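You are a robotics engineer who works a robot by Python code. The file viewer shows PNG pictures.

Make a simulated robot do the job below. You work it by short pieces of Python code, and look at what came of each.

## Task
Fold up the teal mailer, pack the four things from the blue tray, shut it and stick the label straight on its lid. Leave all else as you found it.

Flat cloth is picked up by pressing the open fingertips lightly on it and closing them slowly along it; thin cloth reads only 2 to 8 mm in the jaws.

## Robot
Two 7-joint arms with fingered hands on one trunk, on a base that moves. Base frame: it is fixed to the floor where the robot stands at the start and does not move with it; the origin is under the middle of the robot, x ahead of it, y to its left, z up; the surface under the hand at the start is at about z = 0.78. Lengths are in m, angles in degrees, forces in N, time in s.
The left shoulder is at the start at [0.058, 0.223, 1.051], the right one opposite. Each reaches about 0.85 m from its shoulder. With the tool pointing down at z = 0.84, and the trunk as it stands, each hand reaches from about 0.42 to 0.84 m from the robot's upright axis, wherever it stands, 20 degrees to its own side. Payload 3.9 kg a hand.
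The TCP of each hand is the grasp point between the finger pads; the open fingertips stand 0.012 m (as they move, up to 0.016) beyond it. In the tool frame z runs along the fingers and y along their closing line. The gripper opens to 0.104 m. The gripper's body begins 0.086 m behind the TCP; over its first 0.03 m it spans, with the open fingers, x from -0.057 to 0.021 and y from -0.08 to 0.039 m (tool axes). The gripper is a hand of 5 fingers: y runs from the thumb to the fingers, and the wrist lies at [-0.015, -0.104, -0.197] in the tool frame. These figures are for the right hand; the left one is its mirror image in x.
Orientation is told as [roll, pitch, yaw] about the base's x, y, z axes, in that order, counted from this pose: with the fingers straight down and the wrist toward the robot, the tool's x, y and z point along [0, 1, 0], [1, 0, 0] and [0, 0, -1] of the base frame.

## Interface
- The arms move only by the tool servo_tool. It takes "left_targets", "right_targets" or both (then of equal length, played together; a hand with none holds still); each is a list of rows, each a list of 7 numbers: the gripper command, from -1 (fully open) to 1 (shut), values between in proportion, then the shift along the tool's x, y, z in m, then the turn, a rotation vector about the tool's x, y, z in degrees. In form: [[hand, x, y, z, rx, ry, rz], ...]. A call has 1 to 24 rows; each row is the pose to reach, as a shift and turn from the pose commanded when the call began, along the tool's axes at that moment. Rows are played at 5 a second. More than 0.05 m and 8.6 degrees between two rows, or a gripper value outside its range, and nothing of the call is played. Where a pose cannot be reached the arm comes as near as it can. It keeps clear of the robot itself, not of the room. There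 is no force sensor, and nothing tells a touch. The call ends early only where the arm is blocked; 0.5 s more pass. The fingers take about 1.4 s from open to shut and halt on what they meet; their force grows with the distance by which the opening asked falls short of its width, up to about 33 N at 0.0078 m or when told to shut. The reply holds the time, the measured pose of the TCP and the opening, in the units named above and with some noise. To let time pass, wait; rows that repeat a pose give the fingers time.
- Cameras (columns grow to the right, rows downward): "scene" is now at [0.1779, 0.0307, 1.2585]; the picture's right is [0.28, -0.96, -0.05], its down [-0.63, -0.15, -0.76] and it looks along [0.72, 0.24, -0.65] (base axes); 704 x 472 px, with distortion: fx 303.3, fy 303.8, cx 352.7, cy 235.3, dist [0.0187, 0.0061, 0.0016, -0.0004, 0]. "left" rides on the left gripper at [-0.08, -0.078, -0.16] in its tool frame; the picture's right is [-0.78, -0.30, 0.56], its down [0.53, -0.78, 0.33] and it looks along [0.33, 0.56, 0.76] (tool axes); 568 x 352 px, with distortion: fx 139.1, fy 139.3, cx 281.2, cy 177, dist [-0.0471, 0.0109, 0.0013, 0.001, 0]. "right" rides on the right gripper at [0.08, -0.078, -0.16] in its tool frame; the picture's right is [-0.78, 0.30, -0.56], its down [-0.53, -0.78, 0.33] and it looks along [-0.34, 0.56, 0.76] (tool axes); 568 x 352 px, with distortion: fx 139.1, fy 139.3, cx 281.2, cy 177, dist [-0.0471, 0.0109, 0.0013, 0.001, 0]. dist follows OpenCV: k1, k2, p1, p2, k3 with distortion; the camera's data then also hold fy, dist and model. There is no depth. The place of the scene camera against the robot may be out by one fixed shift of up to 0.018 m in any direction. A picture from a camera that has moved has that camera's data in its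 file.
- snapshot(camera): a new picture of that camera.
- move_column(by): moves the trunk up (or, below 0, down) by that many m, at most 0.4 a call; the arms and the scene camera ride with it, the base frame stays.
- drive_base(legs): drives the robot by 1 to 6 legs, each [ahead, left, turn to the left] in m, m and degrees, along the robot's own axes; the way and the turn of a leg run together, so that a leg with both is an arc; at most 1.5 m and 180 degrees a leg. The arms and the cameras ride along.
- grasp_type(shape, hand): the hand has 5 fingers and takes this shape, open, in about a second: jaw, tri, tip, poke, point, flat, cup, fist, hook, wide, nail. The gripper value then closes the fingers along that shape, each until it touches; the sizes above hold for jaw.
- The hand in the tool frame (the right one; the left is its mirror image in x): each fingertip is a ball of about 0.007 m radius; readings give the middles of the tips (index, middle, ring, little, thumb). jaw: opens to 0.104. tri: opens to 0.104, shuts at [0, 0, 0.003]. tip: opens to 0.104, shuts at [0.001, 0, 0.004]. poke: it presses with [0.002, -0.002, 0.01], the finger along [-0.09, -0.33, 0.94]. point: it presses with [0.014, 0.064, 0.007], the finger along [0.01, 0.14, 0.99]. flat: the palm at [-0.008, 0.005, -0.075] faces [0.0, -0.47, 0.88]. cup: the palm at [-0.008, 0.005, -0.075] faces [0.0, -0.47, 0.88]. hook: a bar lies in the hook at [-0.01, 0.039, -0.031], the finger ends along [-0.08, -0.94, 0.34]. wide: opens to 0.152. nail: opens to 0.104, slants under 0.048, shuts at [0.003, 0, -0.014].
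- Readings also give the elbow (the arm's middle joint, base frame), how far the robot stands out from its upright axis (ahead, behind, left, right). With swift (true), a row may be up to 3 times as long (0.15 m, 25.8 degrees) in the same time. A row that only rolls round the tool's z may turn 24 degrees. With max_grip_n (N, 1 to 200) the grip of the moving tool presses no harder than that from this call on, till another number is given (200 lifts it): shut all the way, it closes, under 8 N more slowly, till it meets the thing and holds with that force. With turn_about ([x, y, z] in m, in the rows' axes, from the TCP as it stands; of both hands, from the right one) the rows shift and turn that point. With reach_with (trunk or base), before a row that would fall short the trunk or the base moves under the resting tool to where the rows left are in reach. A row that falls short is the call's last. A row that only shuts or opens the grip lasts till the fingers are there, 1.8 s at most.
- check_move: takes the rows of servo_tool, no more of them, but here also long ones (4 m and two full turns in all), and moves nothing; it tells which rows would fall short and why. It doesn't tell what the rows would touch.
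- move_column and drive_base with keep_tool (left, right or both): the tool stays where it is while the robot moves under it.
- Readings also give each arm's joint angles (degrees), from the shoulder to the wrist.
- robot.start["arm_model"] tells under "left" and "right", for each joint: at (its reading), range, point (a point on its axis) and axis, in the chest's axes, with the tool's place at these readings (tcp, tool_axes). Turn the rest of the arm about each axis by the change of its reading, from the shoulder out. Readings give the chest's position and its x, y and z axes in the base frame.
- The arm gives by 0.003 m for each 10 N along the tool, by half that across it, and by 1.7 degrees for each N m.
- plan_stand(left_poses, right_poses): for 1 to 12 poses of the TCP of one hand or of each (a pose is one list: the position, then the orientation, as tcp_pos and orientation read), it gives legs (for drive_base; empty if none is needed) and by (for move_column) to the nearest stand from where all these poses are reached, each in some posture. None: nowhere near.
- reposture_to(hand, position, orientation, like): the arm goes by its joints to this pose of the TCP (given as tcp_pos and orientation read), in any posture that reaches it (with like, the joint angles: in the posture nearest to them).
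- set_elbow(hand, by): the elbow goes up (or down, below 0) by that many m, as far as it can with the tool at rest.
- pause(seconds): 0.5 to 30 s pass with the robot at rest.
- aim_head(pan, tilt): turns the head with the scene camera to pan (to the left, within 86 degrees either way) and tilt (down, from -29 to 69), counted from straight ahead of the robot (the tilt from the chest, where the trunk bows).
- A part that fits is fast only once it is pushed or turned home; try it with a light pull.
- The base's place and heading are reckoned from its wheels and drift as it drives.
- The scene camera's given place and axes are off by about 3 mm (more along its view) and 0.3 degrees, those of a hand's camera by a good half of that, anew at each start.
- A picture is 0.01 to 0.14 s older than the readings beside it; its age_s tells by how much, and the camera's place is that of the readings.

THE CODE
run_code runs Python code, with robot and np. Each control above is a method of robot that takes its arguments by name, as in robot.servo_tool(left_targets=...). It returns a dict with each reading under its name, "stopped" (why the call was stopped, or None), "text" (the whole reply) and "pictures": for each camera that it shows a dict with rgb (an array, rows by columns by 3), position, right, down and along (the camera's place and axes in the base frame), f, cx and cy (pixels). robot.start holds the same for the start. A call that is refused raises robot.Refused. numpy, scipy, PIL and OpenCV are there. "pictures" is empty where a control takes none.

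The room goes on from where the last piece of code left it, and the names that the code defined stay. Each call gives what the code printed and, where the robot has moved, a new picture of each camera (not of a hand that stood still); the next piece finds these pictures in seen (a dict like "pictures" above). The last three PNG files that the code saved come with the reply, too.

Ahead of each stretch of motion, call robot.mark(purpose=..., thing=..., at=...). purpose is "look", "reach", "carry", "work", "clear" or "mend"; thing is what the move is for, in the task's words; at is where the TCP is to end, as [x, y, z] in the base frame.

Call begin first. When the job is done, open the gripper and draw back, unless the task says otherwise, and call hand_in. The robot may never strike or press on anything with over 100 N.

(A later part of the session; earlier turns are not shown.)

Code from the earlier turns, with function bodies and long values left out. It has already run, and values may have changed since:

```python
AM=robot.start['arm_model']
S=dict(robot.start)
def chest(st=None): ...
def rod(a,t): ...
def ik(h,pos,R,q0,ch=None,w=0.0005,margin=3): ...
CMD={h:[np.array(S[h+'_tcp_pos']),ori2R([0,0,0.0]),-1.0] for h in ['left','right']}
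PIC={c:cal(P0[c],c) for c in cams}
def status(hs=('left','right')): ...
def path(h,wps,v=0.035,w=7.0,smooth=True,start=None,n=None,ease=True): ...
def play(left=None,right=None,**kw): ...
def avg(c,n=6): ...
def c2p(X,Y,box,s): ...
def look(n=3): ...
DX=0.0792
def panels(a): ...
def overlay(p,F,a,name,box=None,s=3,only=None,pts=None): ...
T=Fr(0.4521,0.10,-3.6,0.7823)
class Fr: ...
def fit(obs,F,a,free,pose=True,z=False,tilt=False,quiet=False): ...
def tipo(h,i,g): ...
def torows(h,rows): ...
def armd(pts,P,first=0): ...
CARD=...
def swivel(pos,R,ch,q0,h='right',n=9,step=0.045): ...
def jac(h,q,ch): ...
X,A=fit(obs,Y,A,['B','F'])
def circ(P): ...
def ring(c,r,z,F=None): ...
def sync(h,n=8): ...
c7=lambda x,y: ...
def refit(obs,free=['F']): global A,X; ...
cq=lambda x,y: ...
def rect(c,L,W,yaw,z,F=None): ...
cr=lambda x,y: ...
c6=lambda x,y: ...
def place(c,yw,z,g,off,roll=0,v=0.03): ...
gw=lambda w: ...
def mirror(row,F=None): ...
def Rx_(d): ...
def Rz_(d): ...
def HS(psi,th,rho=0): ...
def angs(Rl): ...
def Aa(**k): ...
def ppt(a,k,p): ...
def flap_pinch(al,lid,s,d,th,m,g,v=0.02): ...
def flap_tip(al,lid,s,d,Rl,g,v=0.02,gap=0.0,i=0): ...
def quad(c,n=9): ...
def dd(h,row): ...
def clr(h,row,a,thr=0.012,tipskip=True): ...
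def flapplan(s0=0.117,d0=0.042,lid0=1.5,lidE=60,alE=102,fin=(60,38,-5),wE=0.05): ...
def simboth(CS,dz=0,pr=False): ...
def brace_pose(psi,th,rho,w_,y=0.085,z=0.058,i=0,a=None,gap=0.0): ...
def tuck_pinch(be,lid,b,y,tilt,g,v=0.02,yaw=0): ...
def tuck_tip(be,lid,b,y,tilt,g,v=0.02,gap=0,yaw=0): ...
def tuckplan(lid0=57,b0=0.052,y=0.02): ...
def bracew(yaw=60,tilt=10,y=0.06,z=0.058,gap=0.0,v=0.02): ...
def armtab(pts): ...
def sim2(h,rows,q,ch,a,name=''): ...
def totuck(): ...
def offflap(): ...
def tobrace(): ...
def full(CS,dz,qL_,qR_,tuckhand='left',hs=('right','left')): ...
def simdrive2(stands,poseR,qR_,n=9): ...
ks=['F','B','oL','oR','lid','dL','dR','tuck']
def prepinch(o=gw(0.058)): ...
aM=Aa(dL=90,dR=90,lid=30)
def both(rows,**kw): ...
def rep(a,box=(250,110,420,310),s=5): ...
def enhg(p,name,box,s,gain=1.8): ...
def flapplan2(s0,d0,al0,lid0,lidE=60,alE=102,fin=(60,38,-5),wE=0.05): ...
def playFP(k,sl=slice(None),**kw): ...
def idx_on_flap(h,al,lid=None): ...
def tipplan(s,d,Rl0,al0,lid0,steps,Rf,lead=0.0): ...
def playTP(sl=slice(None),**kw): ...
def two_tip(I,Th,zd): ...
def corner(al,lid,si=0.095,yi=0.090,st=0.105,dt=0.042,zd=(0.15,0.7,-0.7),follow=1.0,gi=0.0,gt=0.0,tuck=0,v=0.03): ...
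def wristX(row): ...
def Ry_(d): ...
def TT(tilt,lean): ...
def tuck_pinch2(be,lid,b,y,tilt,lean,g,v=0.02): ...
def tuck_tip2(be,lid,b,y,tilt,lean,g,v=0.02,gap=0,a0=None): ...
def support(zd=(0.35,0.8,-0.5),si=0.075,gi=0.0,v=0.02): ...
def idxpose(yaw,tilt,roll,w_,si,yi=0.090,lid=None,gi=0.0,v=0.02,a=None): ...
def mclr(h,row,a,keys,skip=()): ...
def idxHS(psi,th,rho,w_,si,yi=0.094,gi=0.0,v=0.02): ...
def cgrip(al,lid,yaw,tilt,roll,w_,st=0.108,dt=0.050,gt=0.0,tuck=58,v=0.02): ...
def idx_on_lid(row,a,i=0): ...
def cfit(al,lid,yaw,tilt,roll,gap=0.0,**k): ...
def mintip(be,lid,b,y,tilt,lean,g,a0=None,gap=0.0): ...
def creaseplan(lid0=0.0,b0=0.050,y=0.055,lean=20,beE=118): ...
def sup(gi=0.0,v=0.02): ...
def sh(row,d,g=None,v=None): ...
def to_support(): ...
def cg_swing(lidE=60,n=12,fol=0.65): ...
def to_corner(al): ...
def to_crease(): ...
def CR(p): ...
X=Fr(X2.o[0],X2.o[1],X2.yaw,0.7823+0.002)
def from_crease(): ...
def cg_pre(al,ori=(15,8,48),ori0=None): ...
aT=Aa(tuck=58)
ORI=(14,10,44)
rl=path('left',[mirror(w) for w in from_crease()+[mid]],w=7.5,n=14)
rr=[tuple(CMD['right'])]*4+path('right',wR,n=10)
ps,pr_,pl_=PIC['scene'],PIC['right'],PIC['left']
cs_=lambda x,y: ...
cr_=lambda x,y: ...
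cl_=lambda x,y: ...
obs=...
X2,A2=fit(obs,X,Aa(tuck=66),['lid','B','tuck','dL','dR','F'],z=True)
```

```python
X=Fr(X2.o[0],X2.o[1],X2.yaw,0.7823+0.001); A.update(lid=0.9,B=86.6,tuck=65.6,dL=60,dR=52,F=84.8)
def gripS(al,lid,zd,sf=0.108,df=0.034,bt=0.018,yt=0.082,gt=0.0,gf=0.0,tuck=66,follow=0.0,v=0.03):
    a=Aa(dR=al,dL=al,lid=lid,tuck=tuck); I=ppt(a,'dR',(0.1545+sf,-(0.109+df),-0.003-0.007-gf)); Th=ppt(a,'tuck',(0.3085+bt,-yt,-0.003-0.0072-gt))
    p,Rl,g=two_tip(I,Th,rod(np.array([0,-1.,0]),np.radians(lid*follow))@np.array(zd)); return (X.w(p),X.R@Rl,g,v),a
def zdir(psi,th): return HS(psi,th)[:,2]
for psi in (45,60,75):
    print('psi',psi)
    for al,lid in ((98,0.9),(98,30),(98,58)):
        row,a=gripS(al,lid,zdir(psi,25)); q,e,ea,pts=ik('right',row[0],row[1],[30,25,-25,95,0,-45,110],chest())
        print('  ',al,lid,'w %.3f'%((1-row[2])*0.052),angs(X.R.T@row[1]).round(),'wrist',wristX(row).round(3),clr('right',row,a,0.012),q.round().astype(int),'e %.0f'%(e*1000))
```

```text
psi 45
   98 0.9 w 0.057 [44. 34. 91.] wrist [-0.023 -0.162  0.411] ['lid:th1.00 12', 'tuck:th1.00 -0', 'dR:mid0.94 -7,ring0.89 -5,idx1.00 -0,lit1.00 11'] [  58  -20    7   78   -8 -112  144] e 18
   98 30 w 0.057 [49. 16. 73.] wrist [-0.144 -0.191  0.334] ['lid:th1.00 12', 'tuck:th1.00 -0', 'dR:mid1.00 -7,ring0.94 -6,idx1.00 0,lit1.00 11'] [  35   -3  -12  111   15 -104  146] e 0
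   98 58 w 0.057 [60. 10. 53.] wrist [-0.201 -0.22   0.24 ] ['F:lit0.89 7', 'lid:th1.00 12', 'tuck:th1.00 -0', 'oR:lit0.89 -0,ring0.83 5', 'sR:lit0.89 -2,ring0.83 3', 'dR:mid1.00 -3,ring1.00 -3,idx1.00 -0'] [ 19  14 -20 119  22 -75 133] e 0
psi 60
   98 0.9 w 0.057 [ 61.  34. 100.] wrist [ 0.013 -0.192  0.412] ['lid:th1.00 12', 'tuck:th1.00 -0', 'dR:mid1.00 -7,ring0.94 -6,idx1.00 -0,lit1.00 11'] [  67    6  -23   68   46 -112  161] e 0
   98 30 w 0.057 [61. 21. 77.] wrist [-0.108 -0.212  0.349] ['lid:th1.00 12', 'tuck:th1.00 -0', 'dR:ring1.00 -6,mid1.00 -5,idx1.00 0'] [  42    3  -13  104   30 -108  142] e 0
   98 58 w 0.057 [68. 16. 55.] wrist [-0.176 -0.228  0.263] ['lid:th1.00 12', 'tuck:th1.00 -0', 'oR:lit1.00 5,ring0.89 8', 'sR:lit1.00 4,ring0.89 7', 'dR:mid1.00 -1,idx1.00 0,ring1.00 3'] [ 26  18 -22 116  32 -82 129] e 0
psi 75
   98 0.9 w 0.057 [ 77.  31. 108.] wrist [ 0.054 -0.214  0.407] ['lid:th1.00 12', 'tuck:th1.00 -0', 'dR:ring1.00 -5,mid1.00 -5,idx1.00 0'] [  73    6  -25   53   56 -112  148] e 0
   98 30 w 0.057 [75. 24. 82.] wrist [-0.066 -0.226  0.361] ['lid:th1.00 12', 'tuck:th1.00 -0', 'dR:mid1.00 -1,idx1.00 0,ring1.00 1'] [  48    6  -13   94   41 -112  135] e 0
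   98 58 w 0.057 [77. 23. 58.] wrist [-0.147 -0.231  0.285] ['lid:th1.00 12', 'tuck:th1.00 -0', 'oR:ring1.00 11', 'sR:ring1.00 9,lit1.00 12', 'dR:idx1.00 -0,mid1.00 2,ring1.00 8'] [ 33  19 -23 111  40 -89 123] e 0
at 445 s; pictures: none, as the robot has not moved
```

```python
def gripS2(al,lid,psi,**k):
    """the deepest finger touches the flap"""
    gf=k.pop('gf',0.0); ex=0.0
    for it in range(3):
        row,a=gripS(al,lid,zdir(psi,25),gf=gf+ex,**k); M=panels(a)['dR'][0]
        dmin=min(-(((X.l(row[0]+row[1]@tipo('right',i,row[2]))-M[:3,3])@M[:3,:3])[2])-0.010 for i in range(3)); ex+=gf-dmin
    return row,a
def bestq(h,row,ch,seed):
    q,e,ea,pts=ik(h,row[0],row[1],seed,ch); out=[]
    if e>0.002: return None
    rg=np.array(AM[h]['range'])
    for q_,e_,p_ in swivel(row[0],row[1],ch,q,h=h,n=4):
        out.append((np.minimum(q_-rg[:,0],rg[:,1]-q_).min(),q_,p_))
    return max(out,key=lambda t:t[0])
for dz in (0,0.11):
  ch=chest(); ch=(ch[0]+np.array([0,0,dz]),ch[1])
  for psi in (45,60,75):
    for (yt,df,bt,sf) in ((0.090,0.026,0.026,0.115),(0.090,0.030,0.020,0.100)):
        row,a=gripS2(98,0.9,psi,yt=yt,df=df,bt=bt,sf=sf); o=[]
        for h in ('right','left'):
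            b_=bestq(h,row if h=='right' else mirror(row),ch,[45,10,-15,80,20,-90,130]); o.append('none' if b_ is None else 'm%.0f %s'%(b_[0],b_[1].round().astype(int)))
        print(dz,psi,(yt,df,bt,sf),'w %.3f'%((1-row[2])*0.052),angs(X.R.T@row[1]).round(),wristX(row).round(2),*o)
```

```text
0 45 (0.09, 0.026, 0.026, 0.115) w 0.055 [43. 32. 78.] [-0.05 -0.16  0.41] m3 [  60    4  -24   85   26 -112  162] m9 [ 67  25 -40  83  53 -99 163]
0 45 (0.09, 0.03, 0.02, 0.1) w 0.068 [44. 33. 84.] [-0.04 -0.17  0.4 ] m3 [  60    4  -23   82   29 -112  166] m9 [  63   18  -29   80   46 -106  160]
0 60 (0.09, 0.026, 0.026, 0.115) w 0.052 [59. 32. 88.] [-0.01 -0.2   0.41] m9 [  66   13  -32   76   51 -106  159] m20 [ 80  31 -58  72  79 -90 152]
0 60 (0.09, 0.03, 0.02, 0.1) w 0.065 [60. 31. 95.] [-0.   -0.21  0.4 ] m9 [  66   12  -30   73   53 -106  161] m19 [ 79  30 -58  68  83 -90 153]
0 75 (0.09, 0.026, 0.026, 0.115) w 0.049 [75. 28. 98.] [ 0.03 -0.23  0.4 ] m23 [ 88  26 -73  64  98 -83 149] m29 [ 91  30 -78  55 105 -86 132]
0 75 (0.09, 0.03, 0.02, 0.1) w 0.062 [ 75.  25. 103.] [ 0.04 -0.24  0.39] m22 [ 85  26 -71  61 100 -83 150] m27 [ 89  28 -77  50 109 -88 133]
0.11 45 (0.09, 0.026, 0.026, 0.115) w 0.055 [43. 32. 78.] [-0.05 -0.16  0.41] m13 [  45   -2  -16   84   12 -102  152] m19 [ 49  15 -24  82  32 -96 150]
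0.11 45 (0.09, 0.03, 0.02, 0.1) w 0.068 [44. 33. 84.] [-0.04 -0.17  0.4 ] m13 [  46   -3  -14   80   14 -102  154] m17 [ 50  14 -22  78  34 -98 152]
0.11 60 (0.09, 0.026, 0.026, 0.115) w 0.052 [59. 32. 88.] [-0.01 -0.2   0.41] m16 [ 52   8 -24  75  37 -99 150] m25 [ 64  28 -50  70  68 -85 147]
0.11 60 (0.09, 0.03, 0.02, 0.1) w 0.065 [60. 31. 95.] [-0.   -0.21  0.4 ] m16 [ 52   7 -22  72  40 -99 151] m25 [ 64  27 -48  66  70 -86 147]
0.11 75 (0.09, 0.026, 0.026, 0.115) w 0.049 [75. 28. 98.] [ 0.03 -0.23  0.4 ] m29 [ 66  20 -50  62  74 -86 143] m32 [ 75  27 -65  53  91 -83 128]
0.11 75 (0.09, 0.03, 0.02, 0.1) w 0.062 [ 75.  25. 103.] [ 0.04 -0.24  0.39] m29 [ 65  19 -48  58  76 -86 143] m30 [ 74  25 -63  47  94 -85 127]
at 445 s; pictures: none, as the robot has not moved
```

```python
GP=dict(yt=0.088,df=0.028,bt=0.024,sf=0.114)
def S_swing(lidE=59,n=12,al=99,psi0=74,psi1=76,lid0=None):
    lid0=A['lid'] if lid0 is None else lid0
    u=np.linspace(0,1,n+1)[1:]; ss=u*u*(3-2*u)*0.55+u*0.45
    return [gripS2(al,lid0+(lidE-lid0)*k,psi0+(psi1-psi0)*k,**GP) for k in ss]
def S_close(al0,al=99,n=6,psi=74):
    fin,a=gripS2(al,A['lid'],psi,**GP); Rl=X.R.T@fin[1]; M=panels(a)['dR'][0]; out=[]
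    cs=[(X.l(fin[0]+fin[1]@tipo('right',i,fin[2]))-M[:3,3])@M[:3,:3] for i in range(3)]; i=int(np.argmax([c[2] for c in cs])); c=cs[i]
    for j,al_ in enumerate([al0]+list(np.linspace(al0,al,n+1))):
        a_=Aa(dR=al_,dL=al_); g=gw((1-fin[2])*0.052+np.interp(al_,[al0,90,al],[0.010,0.008,0]))
        p=ppt(a_,'dR',c)-Rl@tipo('right',i,g); M_=panels(a_)['dR'][0]
        dm=min(-(((p+Rl@tipo('right',k,g)-M_[:3,3])@M_[:3,:3])[2])-0.010 for k in range(3)); p=p+M_[:3,:3]@np.array([0,0,-1.])*((0.012 if j==0 else 0)-dm)
        out.append(((X.w(p),fin[1],g,0.02),a_))
    return out
SC={'right':S_close(52),'left':S_close(60)}; SS=S_swing()
for r_,a in SC['right']+SS[1::2]: print(round(a['dR']),round(a['lid']),'w %.3f'%((1-r_[2])*0.052),X.l(r_[0]).round(3),angs(X.R.T@r_[1]).round(),clr('right',r_,a,0.012))
def S_in(h):
    p=SC[h][0][0]; return [sh(p,(-0.004,-0.03,0.004),None,0.035),p]
for dz in (0,0.06):
  ch=chest(); ch=(ch[0]+np.array([0,0,dz]),ch[1]); print('dz',dz)
  for h in ('right','left'):
    mi=(lambda r:r) if h=='right' else mirror
    st=(CMD[h][0]+np.array([0,0,dz]),)+tuple(CMD[h][1:]); rr=path(h,[mi(w) for w in S_in(h)],start=st,w=7.8)
    q=sim2(h,rr,np.array(S[h+'_joint angles'],float),ch,A,'in'); print([round(mclr(h,r_,A,('lid','dR','dL','tuck'))*1000) for r_ in rr])
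    q=sim2(h,[mi(r_) for r_,a in SC[h][1:]],q,ch,A,'close'); q=sim2(h,[mi(r_) for r_,a in SS],q,ch,aM,'swing')
```

```text
52 1 w 0.060 [ 0.094 -0.154  0.222] [ 74.  30. 100.] ['dR:lit1.00 10']
52 1 w 0.060 [ 0.087 -0.144  0.223] [ 74.  30. 100.] ['dR:ring1.00 0,lit1.00 3,mid1.00 12']
60 1 w 0.060 [ 0.08  -0.139  0.223] [ 74.  30. 100.] ['dR:ring1.00 0,lit1.00 6,mid1.00 10']
68 1 w 0.060 [ 0.074 -0.133  0.223] [ 74.  30. 100.] ['dR:ring1.00 -0,lit1.00 8,mid1.00 8']
76 1 w 0.059 [ 0.07  -0.126  0.223] [ 74.  30. 100.] ['tuck:th1.00 11', 'dR:ring1.00 -0,mid1.00 6,lit1.00 10']
83 1 w 0.059 [ 0.066 -0.119  0.223] [ 74.  30. 100.] ['tuck:th1.00 8', 'dR:ring1.00 -0,mid1.00 4,lit1.00 12']
91 1 w 0.057 [ 0.064 -0.111  0.222] [ 74.  30. 100.] ['tuck:th1.00 6', 'dR:ring1.00 -0,mid1.00 2,idx1.00 8']
99 1 w 0.050 [ 0.062 -0.104  0.219] [ 74.  30. 100.] ['tuck:th1.00 -0', 'dR:mid1.00 -0,ring1.00 0,idx1.00 4']
99 8 w 0.050 [ 0.046 -0.104  0.216] [74. 27. 94.] ['tuck:th1.00 -0', 'dR:mid1.00 -0,ring1.00 1,idx1.00 3']
99 18 w 0.050 [ 0.021 -0.104  0.207] [75. 24. 86.] ['tuck:th1.00 -0', 'dR:mid1.00 -0,idx1.00 2,ring1.00 2']
99 30 w 0.049 [-0.005 -0.103  0.191] [77. 21. 76.] ['tuck:th1.00 -0', 'dR:idx1.00 -0,mid1.00 0,ring1.00 4']
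99 42 w 0.049 [-0.027 -0.104  0.17 ] [78. 21. 65.] ['tuck:th1.00 -0', 'dR:idx1.00 0,mid1.00 2,ring1.00 7']
99 52 w 0.049 [-0.042 -0.104  0.149] [79. 22. 56.] ['tuck:th1.00 -0', 'dR:idx1.00 0,mid1.00 3,ring1.00 10']
99 59 w 0.049 [-0.05  -0.104  0.134] [78. 23. 50.] ['tuck:th1.00 -0', 'sR:ring1.00 12', 'dR:idx1.00 -0,mid1.00 4,ring1.00 12']
dz 0
r in             19 rows e0 margin 17 arm-card 72 arm-table 25 arm-lid 18 hand-card 61 hand-disp 9 dq 12 [ 83  20 -53  49  82 -96 141] elbow [ 0.08 -0.38  0.33]
[34, 31, 28, 26, 24, 24, 25, 27, 30, 33, 37, 40, 44, 48, 44, 39, 33, 18, 10]
r close           7 rows e0 margin 19 arm-card 66 arm-table 32 arm-lid 14 hand-card 56 hand-disp 11 dq 3 [ 79  20 -53  62  82 -95 152] elbow [ 0.08 -0.38  0.31]
r swing          12 rows e0 margin 20 arm-card 64 arm-table 23 arm-lid 13 hand-card 52 hand-disp 9 dq 7 [ 52  44 -57 113  51 -61 138] elbow [-0.04 -0.49  0.22]
l in             20 rows e0 margin 13 arm-card 13 arm-table 29 arm-lid 18 hand-card 13 hand-disp 34 dq 10 [  86   21  -51   36   80 -101  123] elbow [0.09 0.27 0.35]
[31, 31, 33, 31, 28, 28, 28, 30, 32, 34, 32, 30, 32, 35, 40, 39, 38, 36, 19, 12]
l close           7 rows e0 margin 14 arm-card 16 arm-table 32 arm-lid 14 hand-card 25 hand-disp 30 dq 5 [  80   23  -49   53   81 -100  136] elbow [0.08 0.28 0.32]
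l swing          12 rows e0 margin 16 arm-card 12 arm-table 23 arm-lid 13 hand-card 13 hand-disp 30 dq 7 [ 44  51 -43 107  67 -60 113] elbow [-0.06  0.41  0.22]
dz 0.06
r in             19 rows e0 margin 22 arm-card 72 arm-table 31 arm-lid 18 hand-card 61 hand-disp 11 dq 12 [ 77  21 -53  49  80 -91 138] elbow [ 0.07 -0.38  0.36]
[50, 49, 49, 49, 49, 49, 50, 51, 51, 52, 53, 53, 54, 49, 44, 39, 33, 18, 10]
r close           7 rows e0 margin 23 arm-card 66 arm-table 34 arm-lid 14 hand-card 56 hand-disp 11 dq 3 [ 73  20 -54  62  79 -90 149] elbow [ 0.07 -0.38  0.34]
r swing          12 rows e0 margin 22 arm-card 64 arm-table 24 arm-lid 13 hand-card 52 hand-disp 9 dq 6 [ 46  43 -59 109  45 -54 136] elbow [-0.05 -0.49  0.26]
l in             20 rows e0 margin 18 arm-card 15 arm-table 34 arm-lid 18 hand-card 16 hand-disp 34 dq 10 [ 80  21 -50  36  79 -96 121] elbow [0.09 0.27 0.38]
[62, 58, 54, 52, 51, 51, 53, 48, 43, 40, 37, 36, 36, 39, 40, 39, 38, 36, 19, 12]
l close           7 rows e0 margin 19 arm-card 17 arm-table 35 arm-lid 14 hand-card 25 hand-disp 30 dq 5 [ 74  23 -50  53  80 -95 133] elbow [0.08 0.28 0.35]
l swing          12 rows e0 margin 21 arm-card 13 arm-table 24 arm-lid 13 hand-card 13 hand-disp 30 dq 7 [ 38  49 -45 103  64 -53 109] elbow [-0.08  0.41  0.26]
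at 445 s; pictures: none, as the robot has not moved
```

```python
def S_in(h):
    p=SC[h][0][0]; return [sh(p,(-0.004,-0.02,0.003),None,0.035),p]
RR={h:path(h,[(w if h=='right' else mirror(w)) for w in S_in(h)],w=8.0,n=20) for h in ('left','right')}
for h in RR: print([round(mclr(h,r_,A,('lid','dR','dL','tuck'))*1000) for r_ in RR[h]])
t=robot.check_move(left_targets=torows('left',RR['left']),right_targets=torows('right',RR['right']))['text']; print(t[:100])
if t.startswith('every'):
    robot.mark(purpose='reach',thing='dust flaps (fingers) and tuck (thumbs) of the mailer',at=[float(v) for v in RR['right'][-1][0]])
    r=play(left=RR['left'],right=RR['right']); rep(A); print(S['left_joint angles'],S['right_joint angles'])
```

```text
[31, 31, 31, 30, 27, 26, 25, 26, 27, 29, 27, 24, 24, 26, 30, 31, 29, 28, 18, 12]
[34, 30, 27, 25, 23, 21, 22, 23, 24, 27, 29, 32, 35, 38, 41, 38, 32, 27, 17, 10]
every row is in reach
left fingertips at the last pose, as now bent (base frame): [[0.864, 0.205, 0.
left w 0.0583 err [-1.3 -1.7  1.6] [[0.08, 0.162, 0.188], [0.064, 0.156, 0.193], [0.097, 0.13, 0.255]]
right w 0.06 err [ 0.9 -0.9  0.6] [[0.091, -0.169, 0.188], [0.075, -0.163, 0.191], [0.107, -0.136, 0.254]]
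[85.0, 21.2, -48.9, 38.1, 79.1, -101.7, 124.6] [83.0, 20.6, -52.9, 49.3, 82.3, -96.9, 140.2]
at 450 s; pictures: scene, right, left, s.png, a.png, b.png
```

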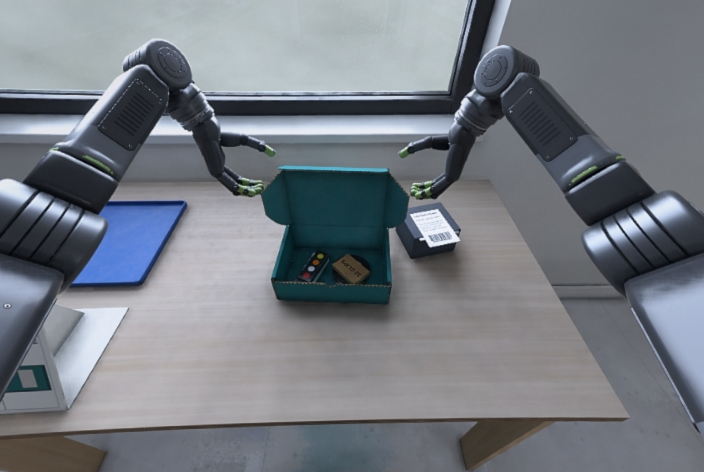

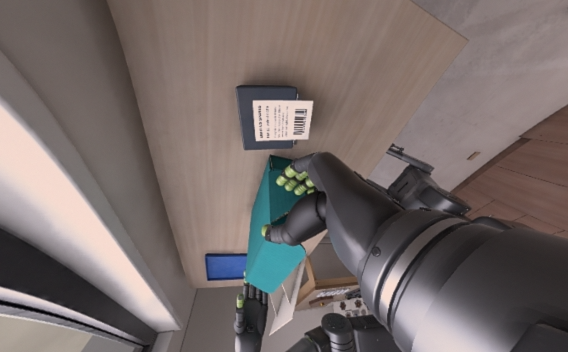

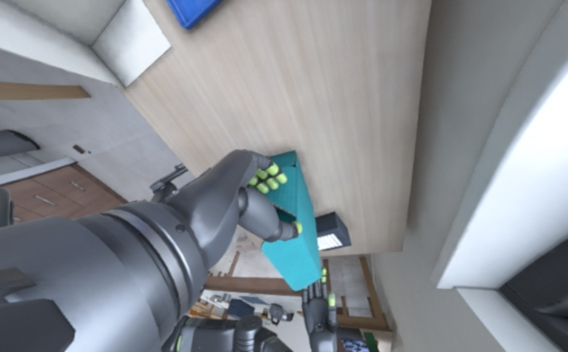

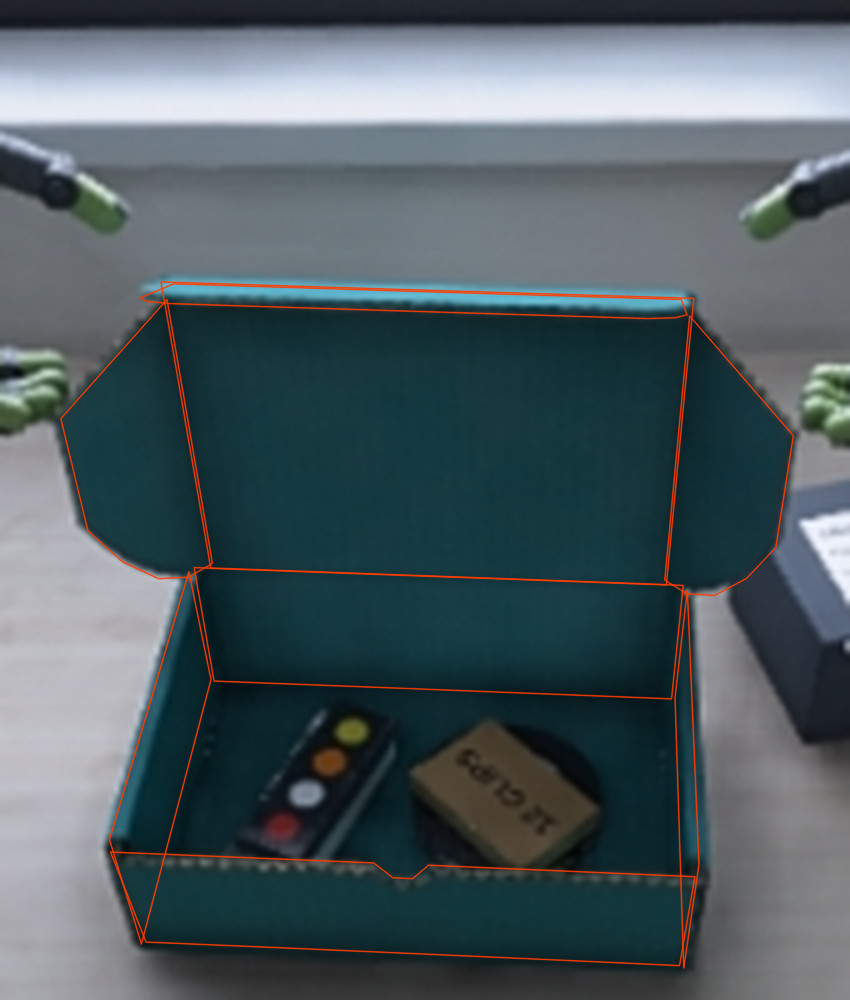

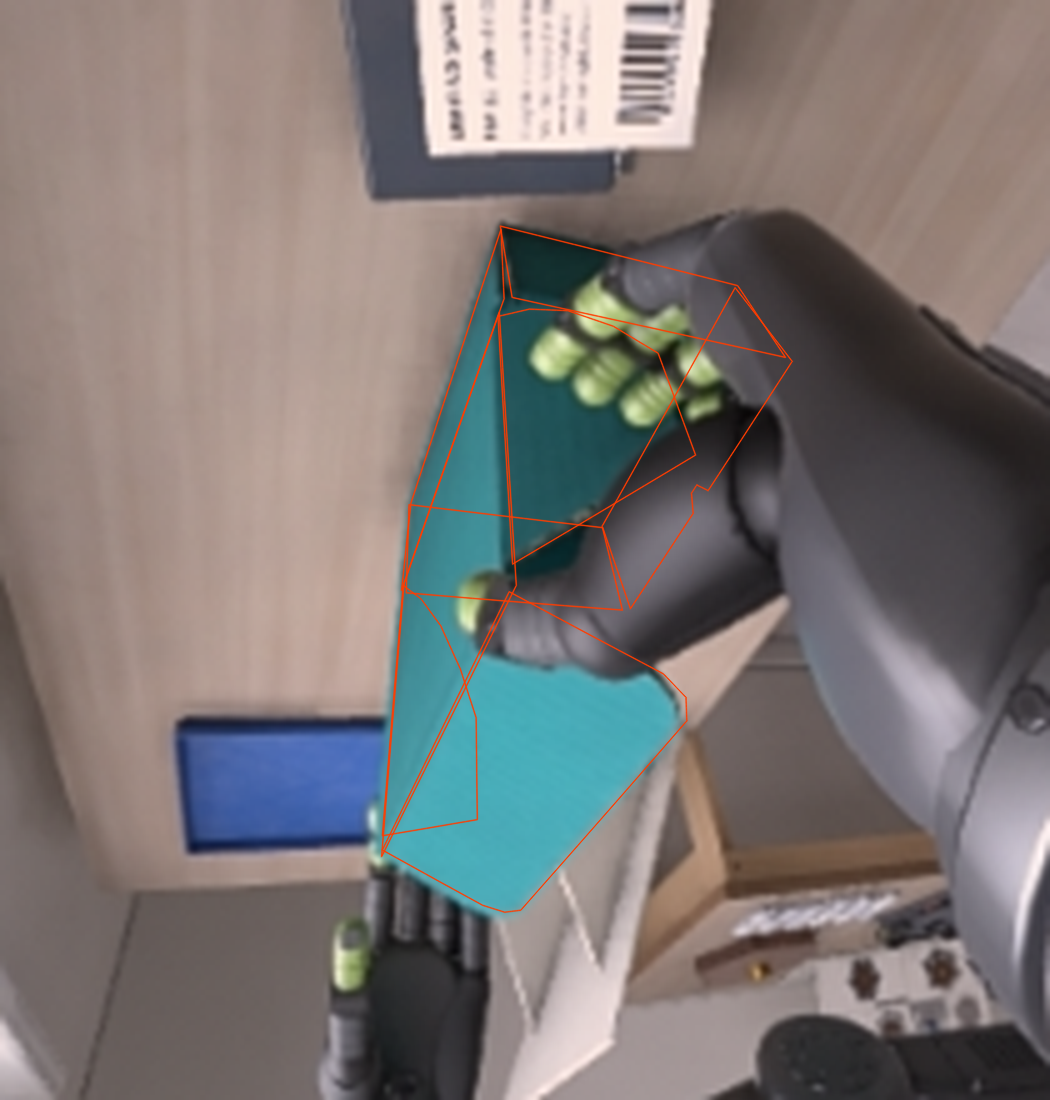

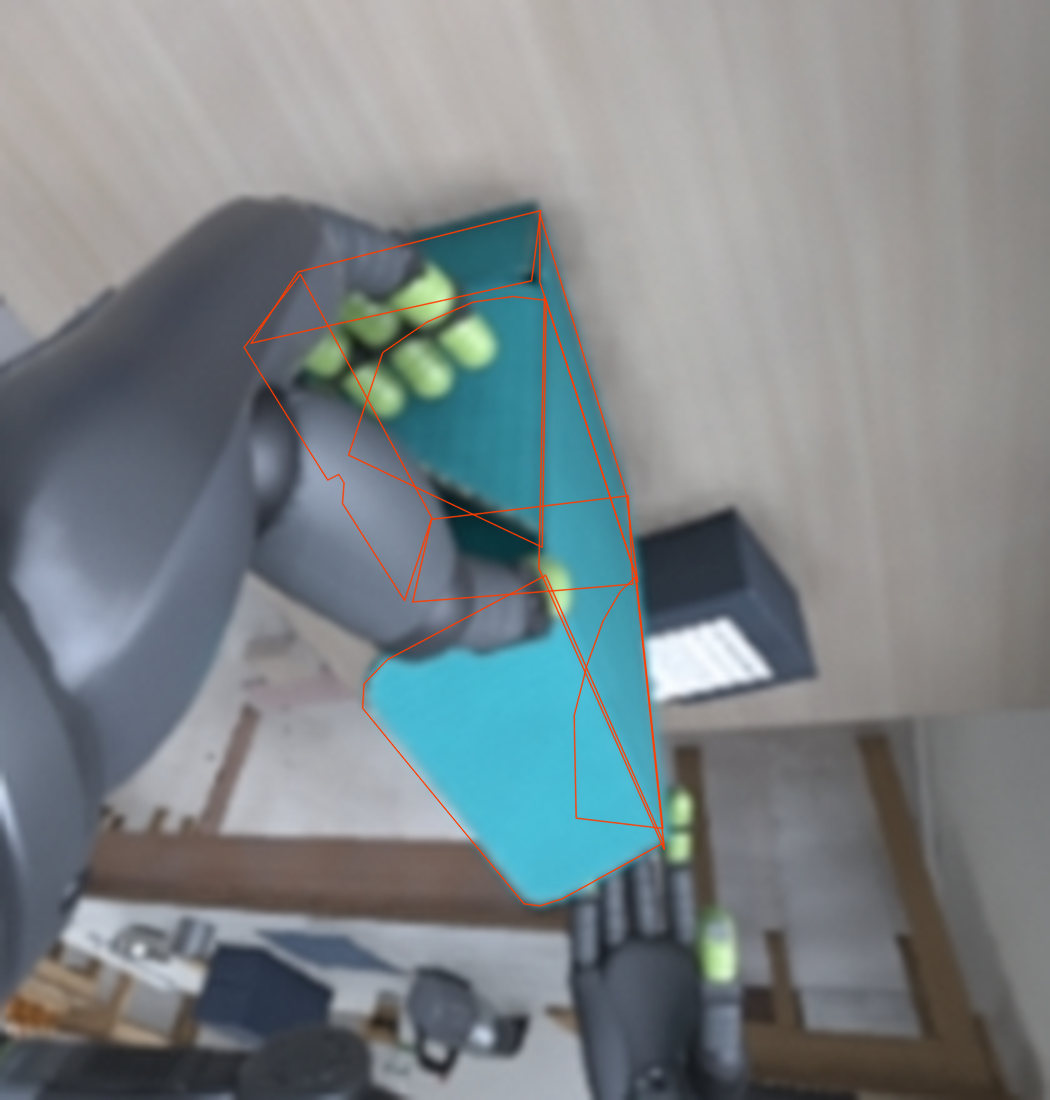

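```python
avg('right',8); avg('left',6); LR2,LL2=PIC['right'],PIC['left']
robot.mark(purpose='work',thing='dust flaps of the mailer: hold them in and swing the lid down',at=[float(v) for v in SS[-1][0][0]])
r=play(right=[r_[:3] for r_,a in SC['right'][1:]],left=[mirror(r_)[:3] for r_,a in SC['left'][1:]])
rep(SC['right'][-1][1])
```

```text
left w 0.0489 err [ 0.6 -1.8  2.5] [[0.06, 0.115, 0.192], [0.044, 0.109, 0.195], [0.073, 0.086, 0.25]]
right w 0.0494 err [-0.4 -0.4 -1.3] [[0.059, -0.116, 0.189], [0.043, -0.111, 0.19], [0.073, -0.088, 0.246]]
at 452 s; pictures: scene, right, left, s.png, a.png, b.png
```

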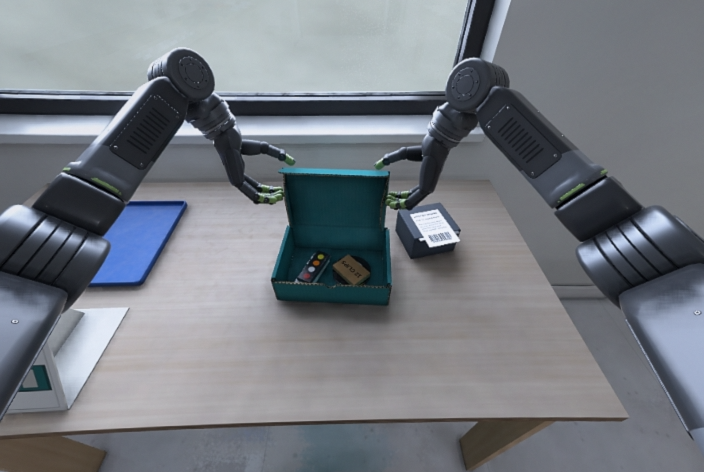

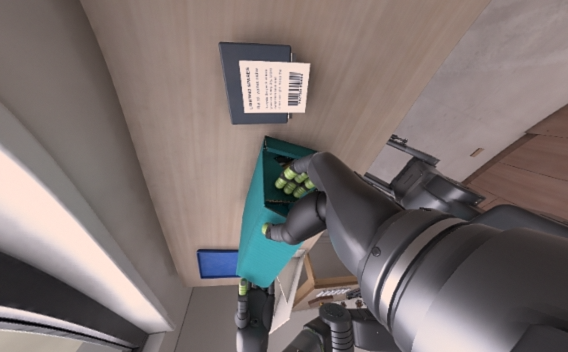

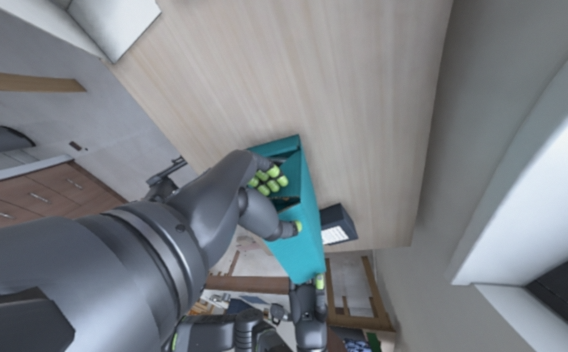

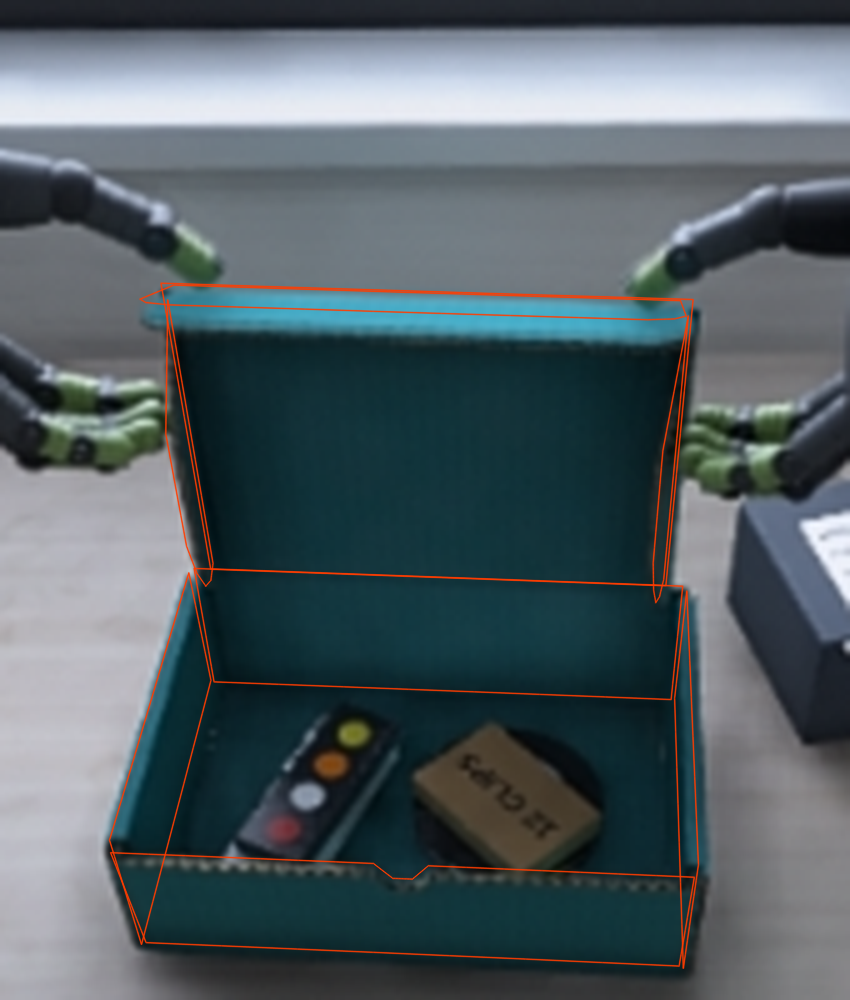

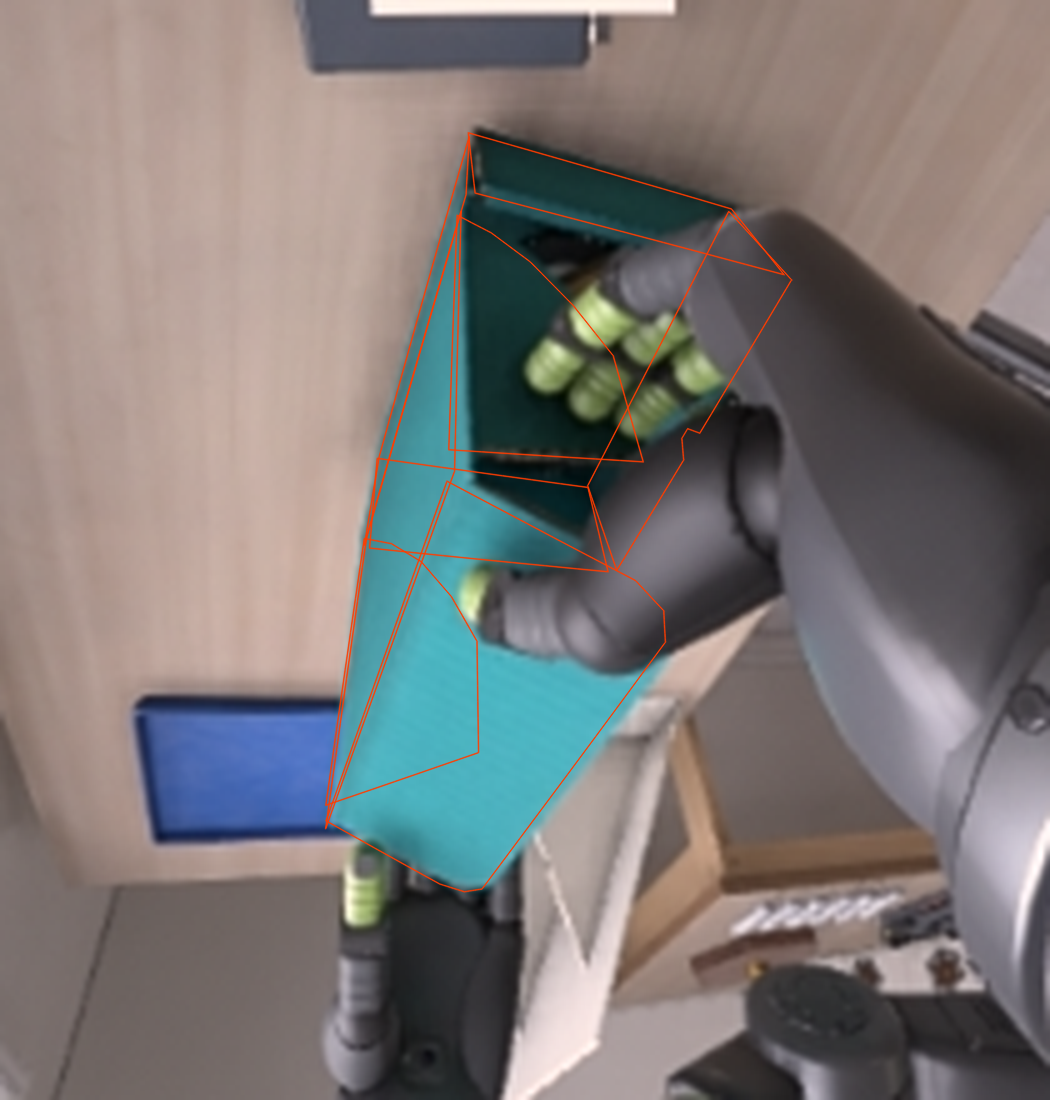

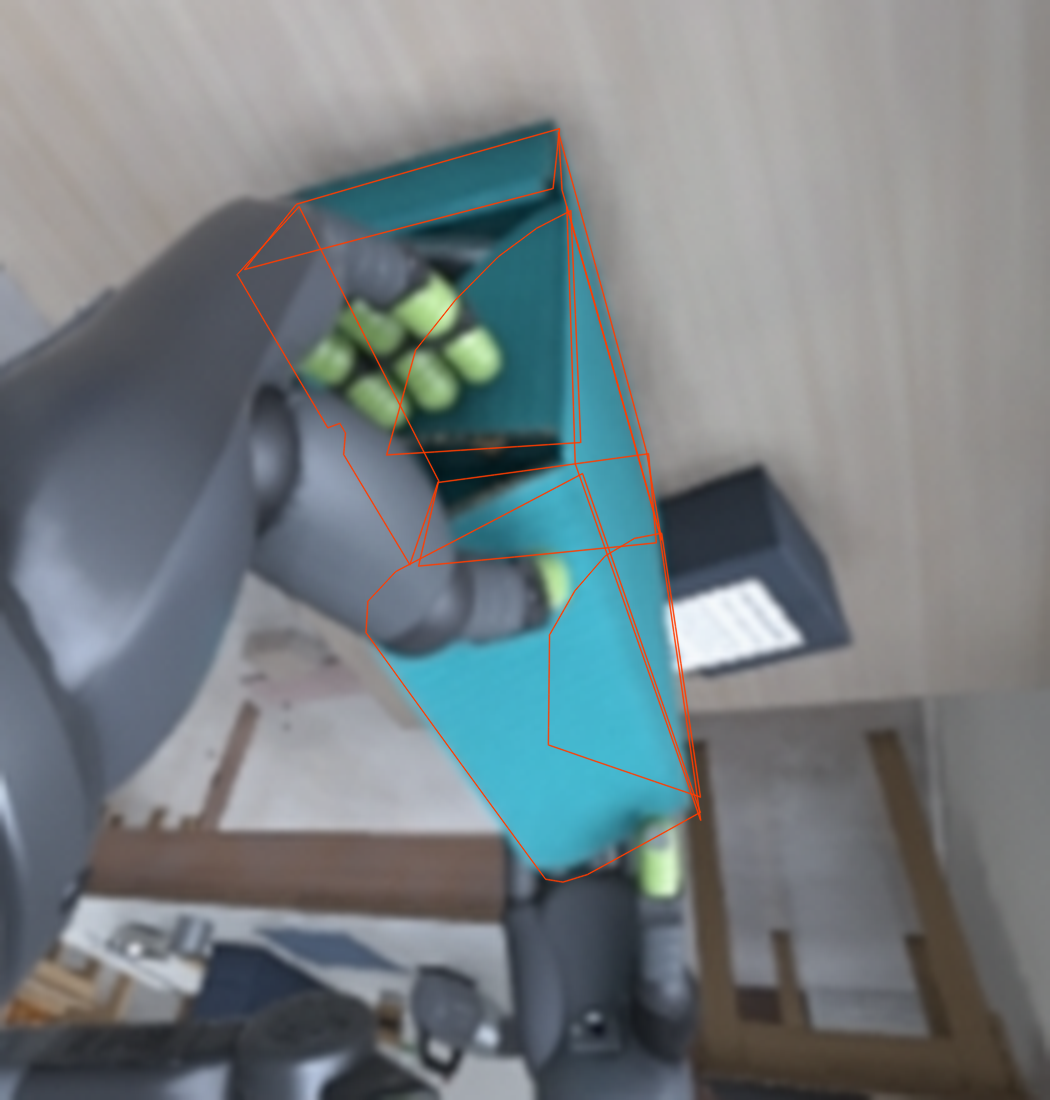

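```python
r=play(right=[r_[:3] for r_,a in SS[:6]],left=[mirror(r_)[:3] for r_,a in SS[:6]])
print(SS[5][1]['lid']); rep(SS[5][1],box=(250,140,420,320),s=6)
```

```text
29.95
left w 0.0496 err [-0.6  0.   1. ] [[0.006, 0.114, 0.164], [-0.01, 0.111, 0.16], [-0.011, 0.087, 0.221]]
right w 0.0442 err [ 0.6 -1.4  1.7] [[0.008, -0.114, 0.167], [-0.01, -0.113, 0.164], [-0.008, -0.09, 0.219]]
at 453 s; pictures: scene, right, left, s.png, a.png, b.png
```

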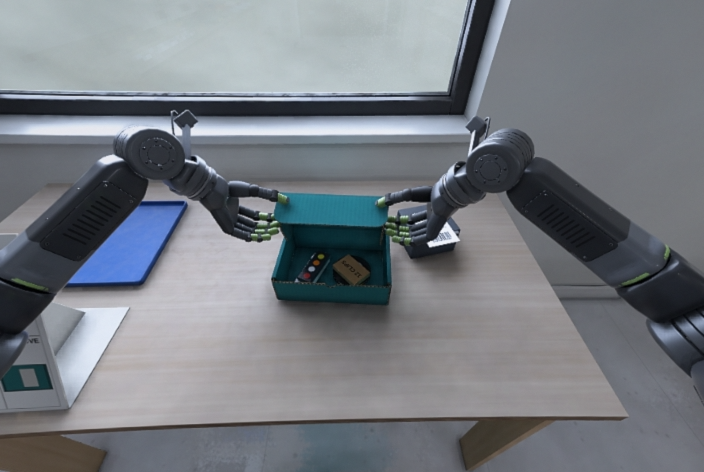

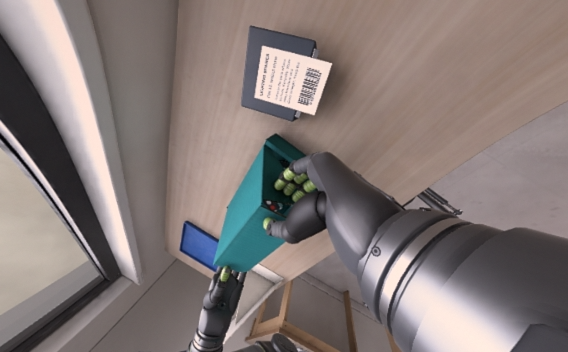

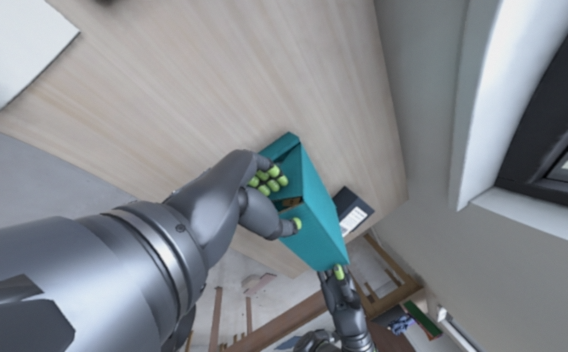

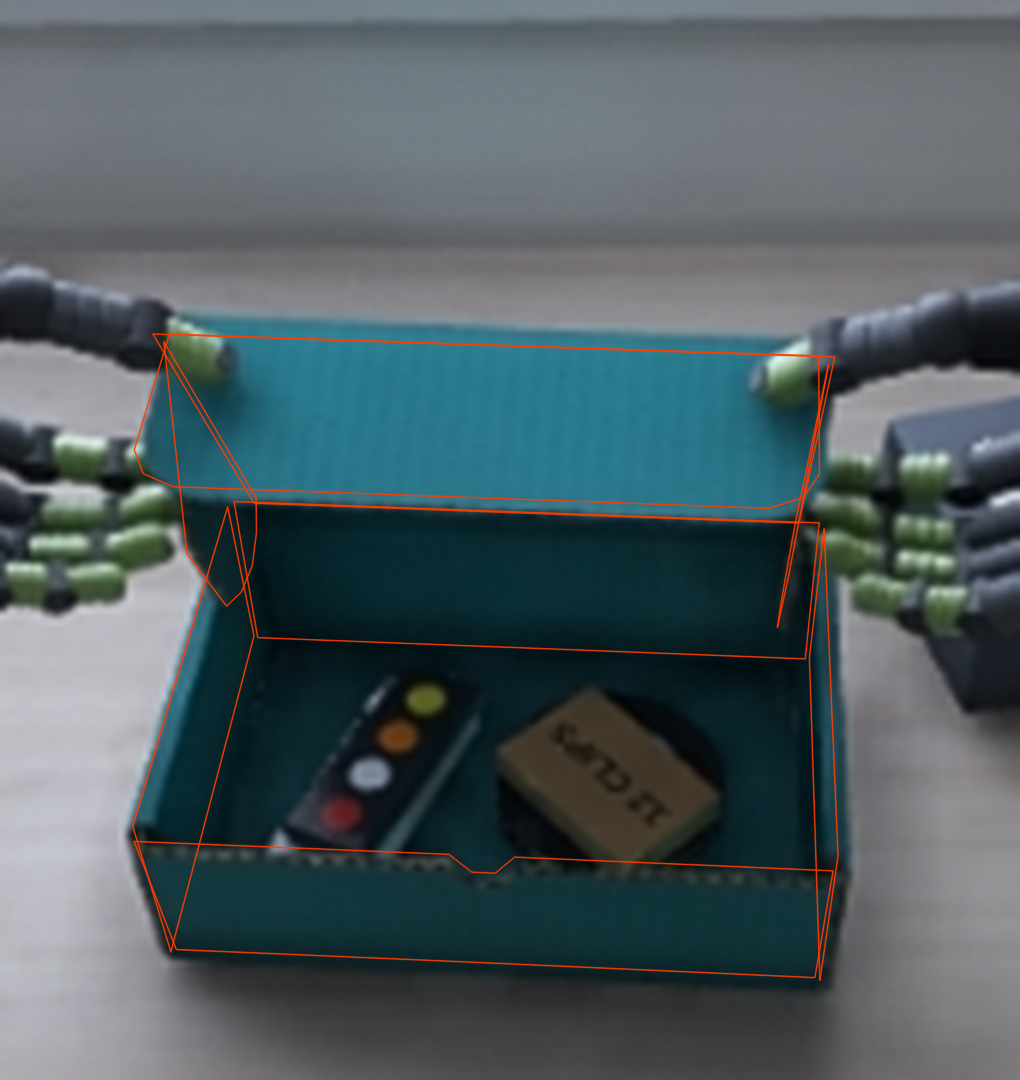

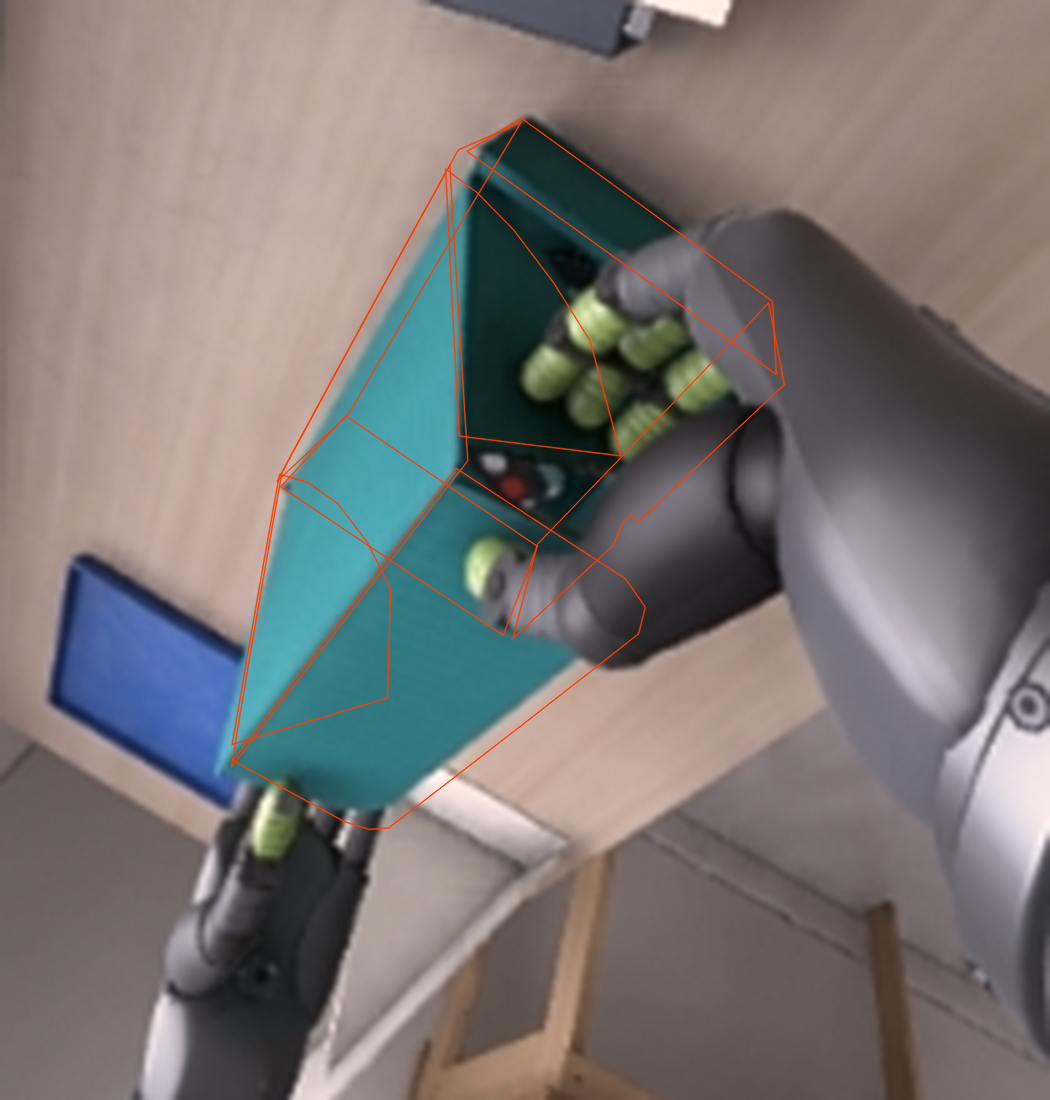

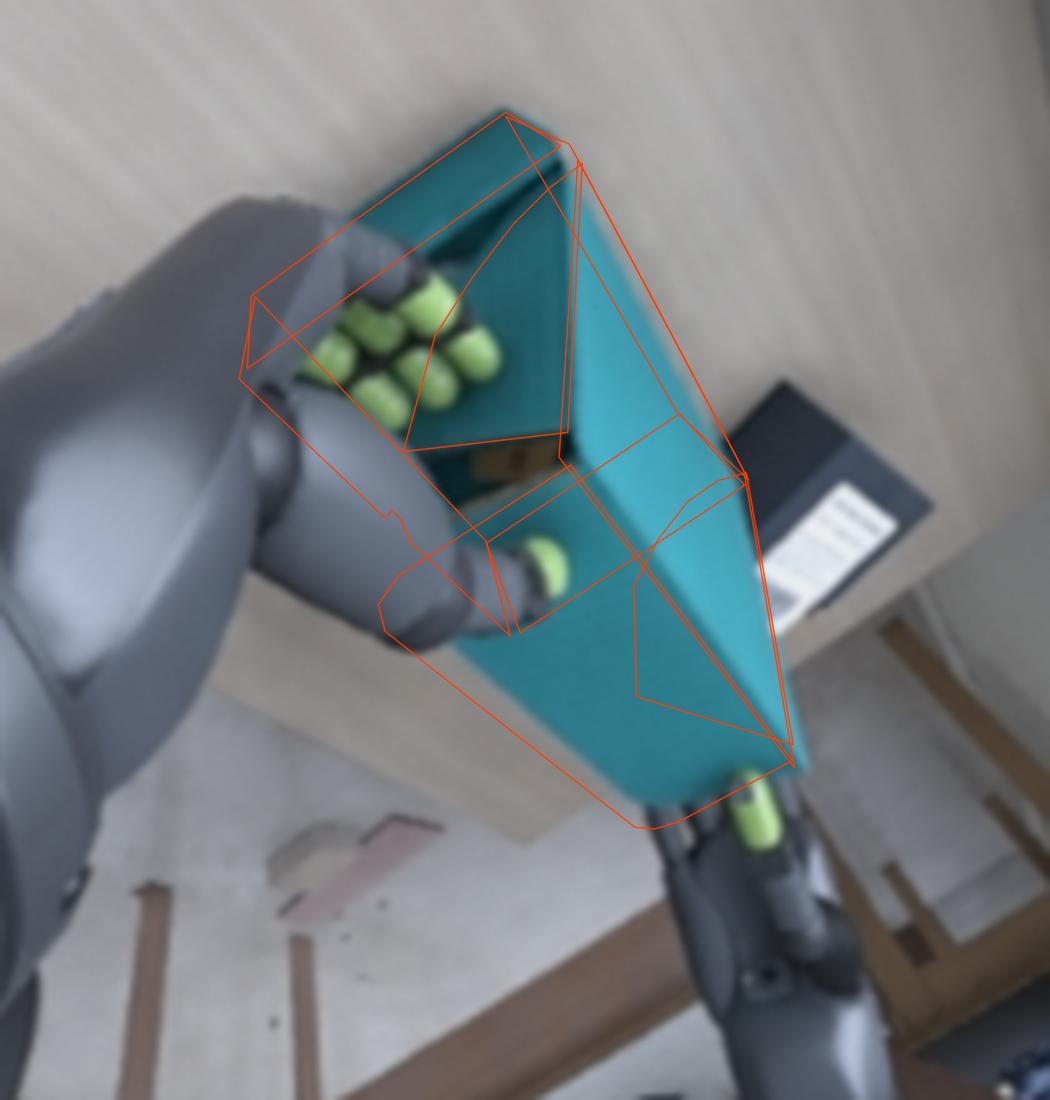

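```python
gc=SS[5][0][2]
r=play(right=[r_[:2]+(gc,) for r_,a in SS[6:]],left=[mirror(r_)[:2]+(gc,) for r_,a in SS[6:]])
rep(Aa(dL=99,dR=99,B=90,lid=51,tuck=78),box=(250,160,420,320),s=6); print(S['left_joint angles'],S['right_joint angles'])
```

```text
left w 0.0505 err [-1.7 -0.5  0.7] [[-0.029, 0.114, 0.115], [-0.042, 0.115, 0.105], [-0.072, 0.087, 0.157]]
right w 0.0462 err [-1.8 -3.3  1.6] [[-0.031, -0.114, 0.118], [-0.043, -0.117, 0.108], [-0.07, -0.09, 0.157]]
[43.0, 50.1, -42.0, 108.1, 66.6, -60.9, 113.7] [52.6, 45.1, -57.8, 113.9, 51.9, -60.6, 137.8]
at 455 s; pictures: scene, right, left, s.png, a.png, b.png
```

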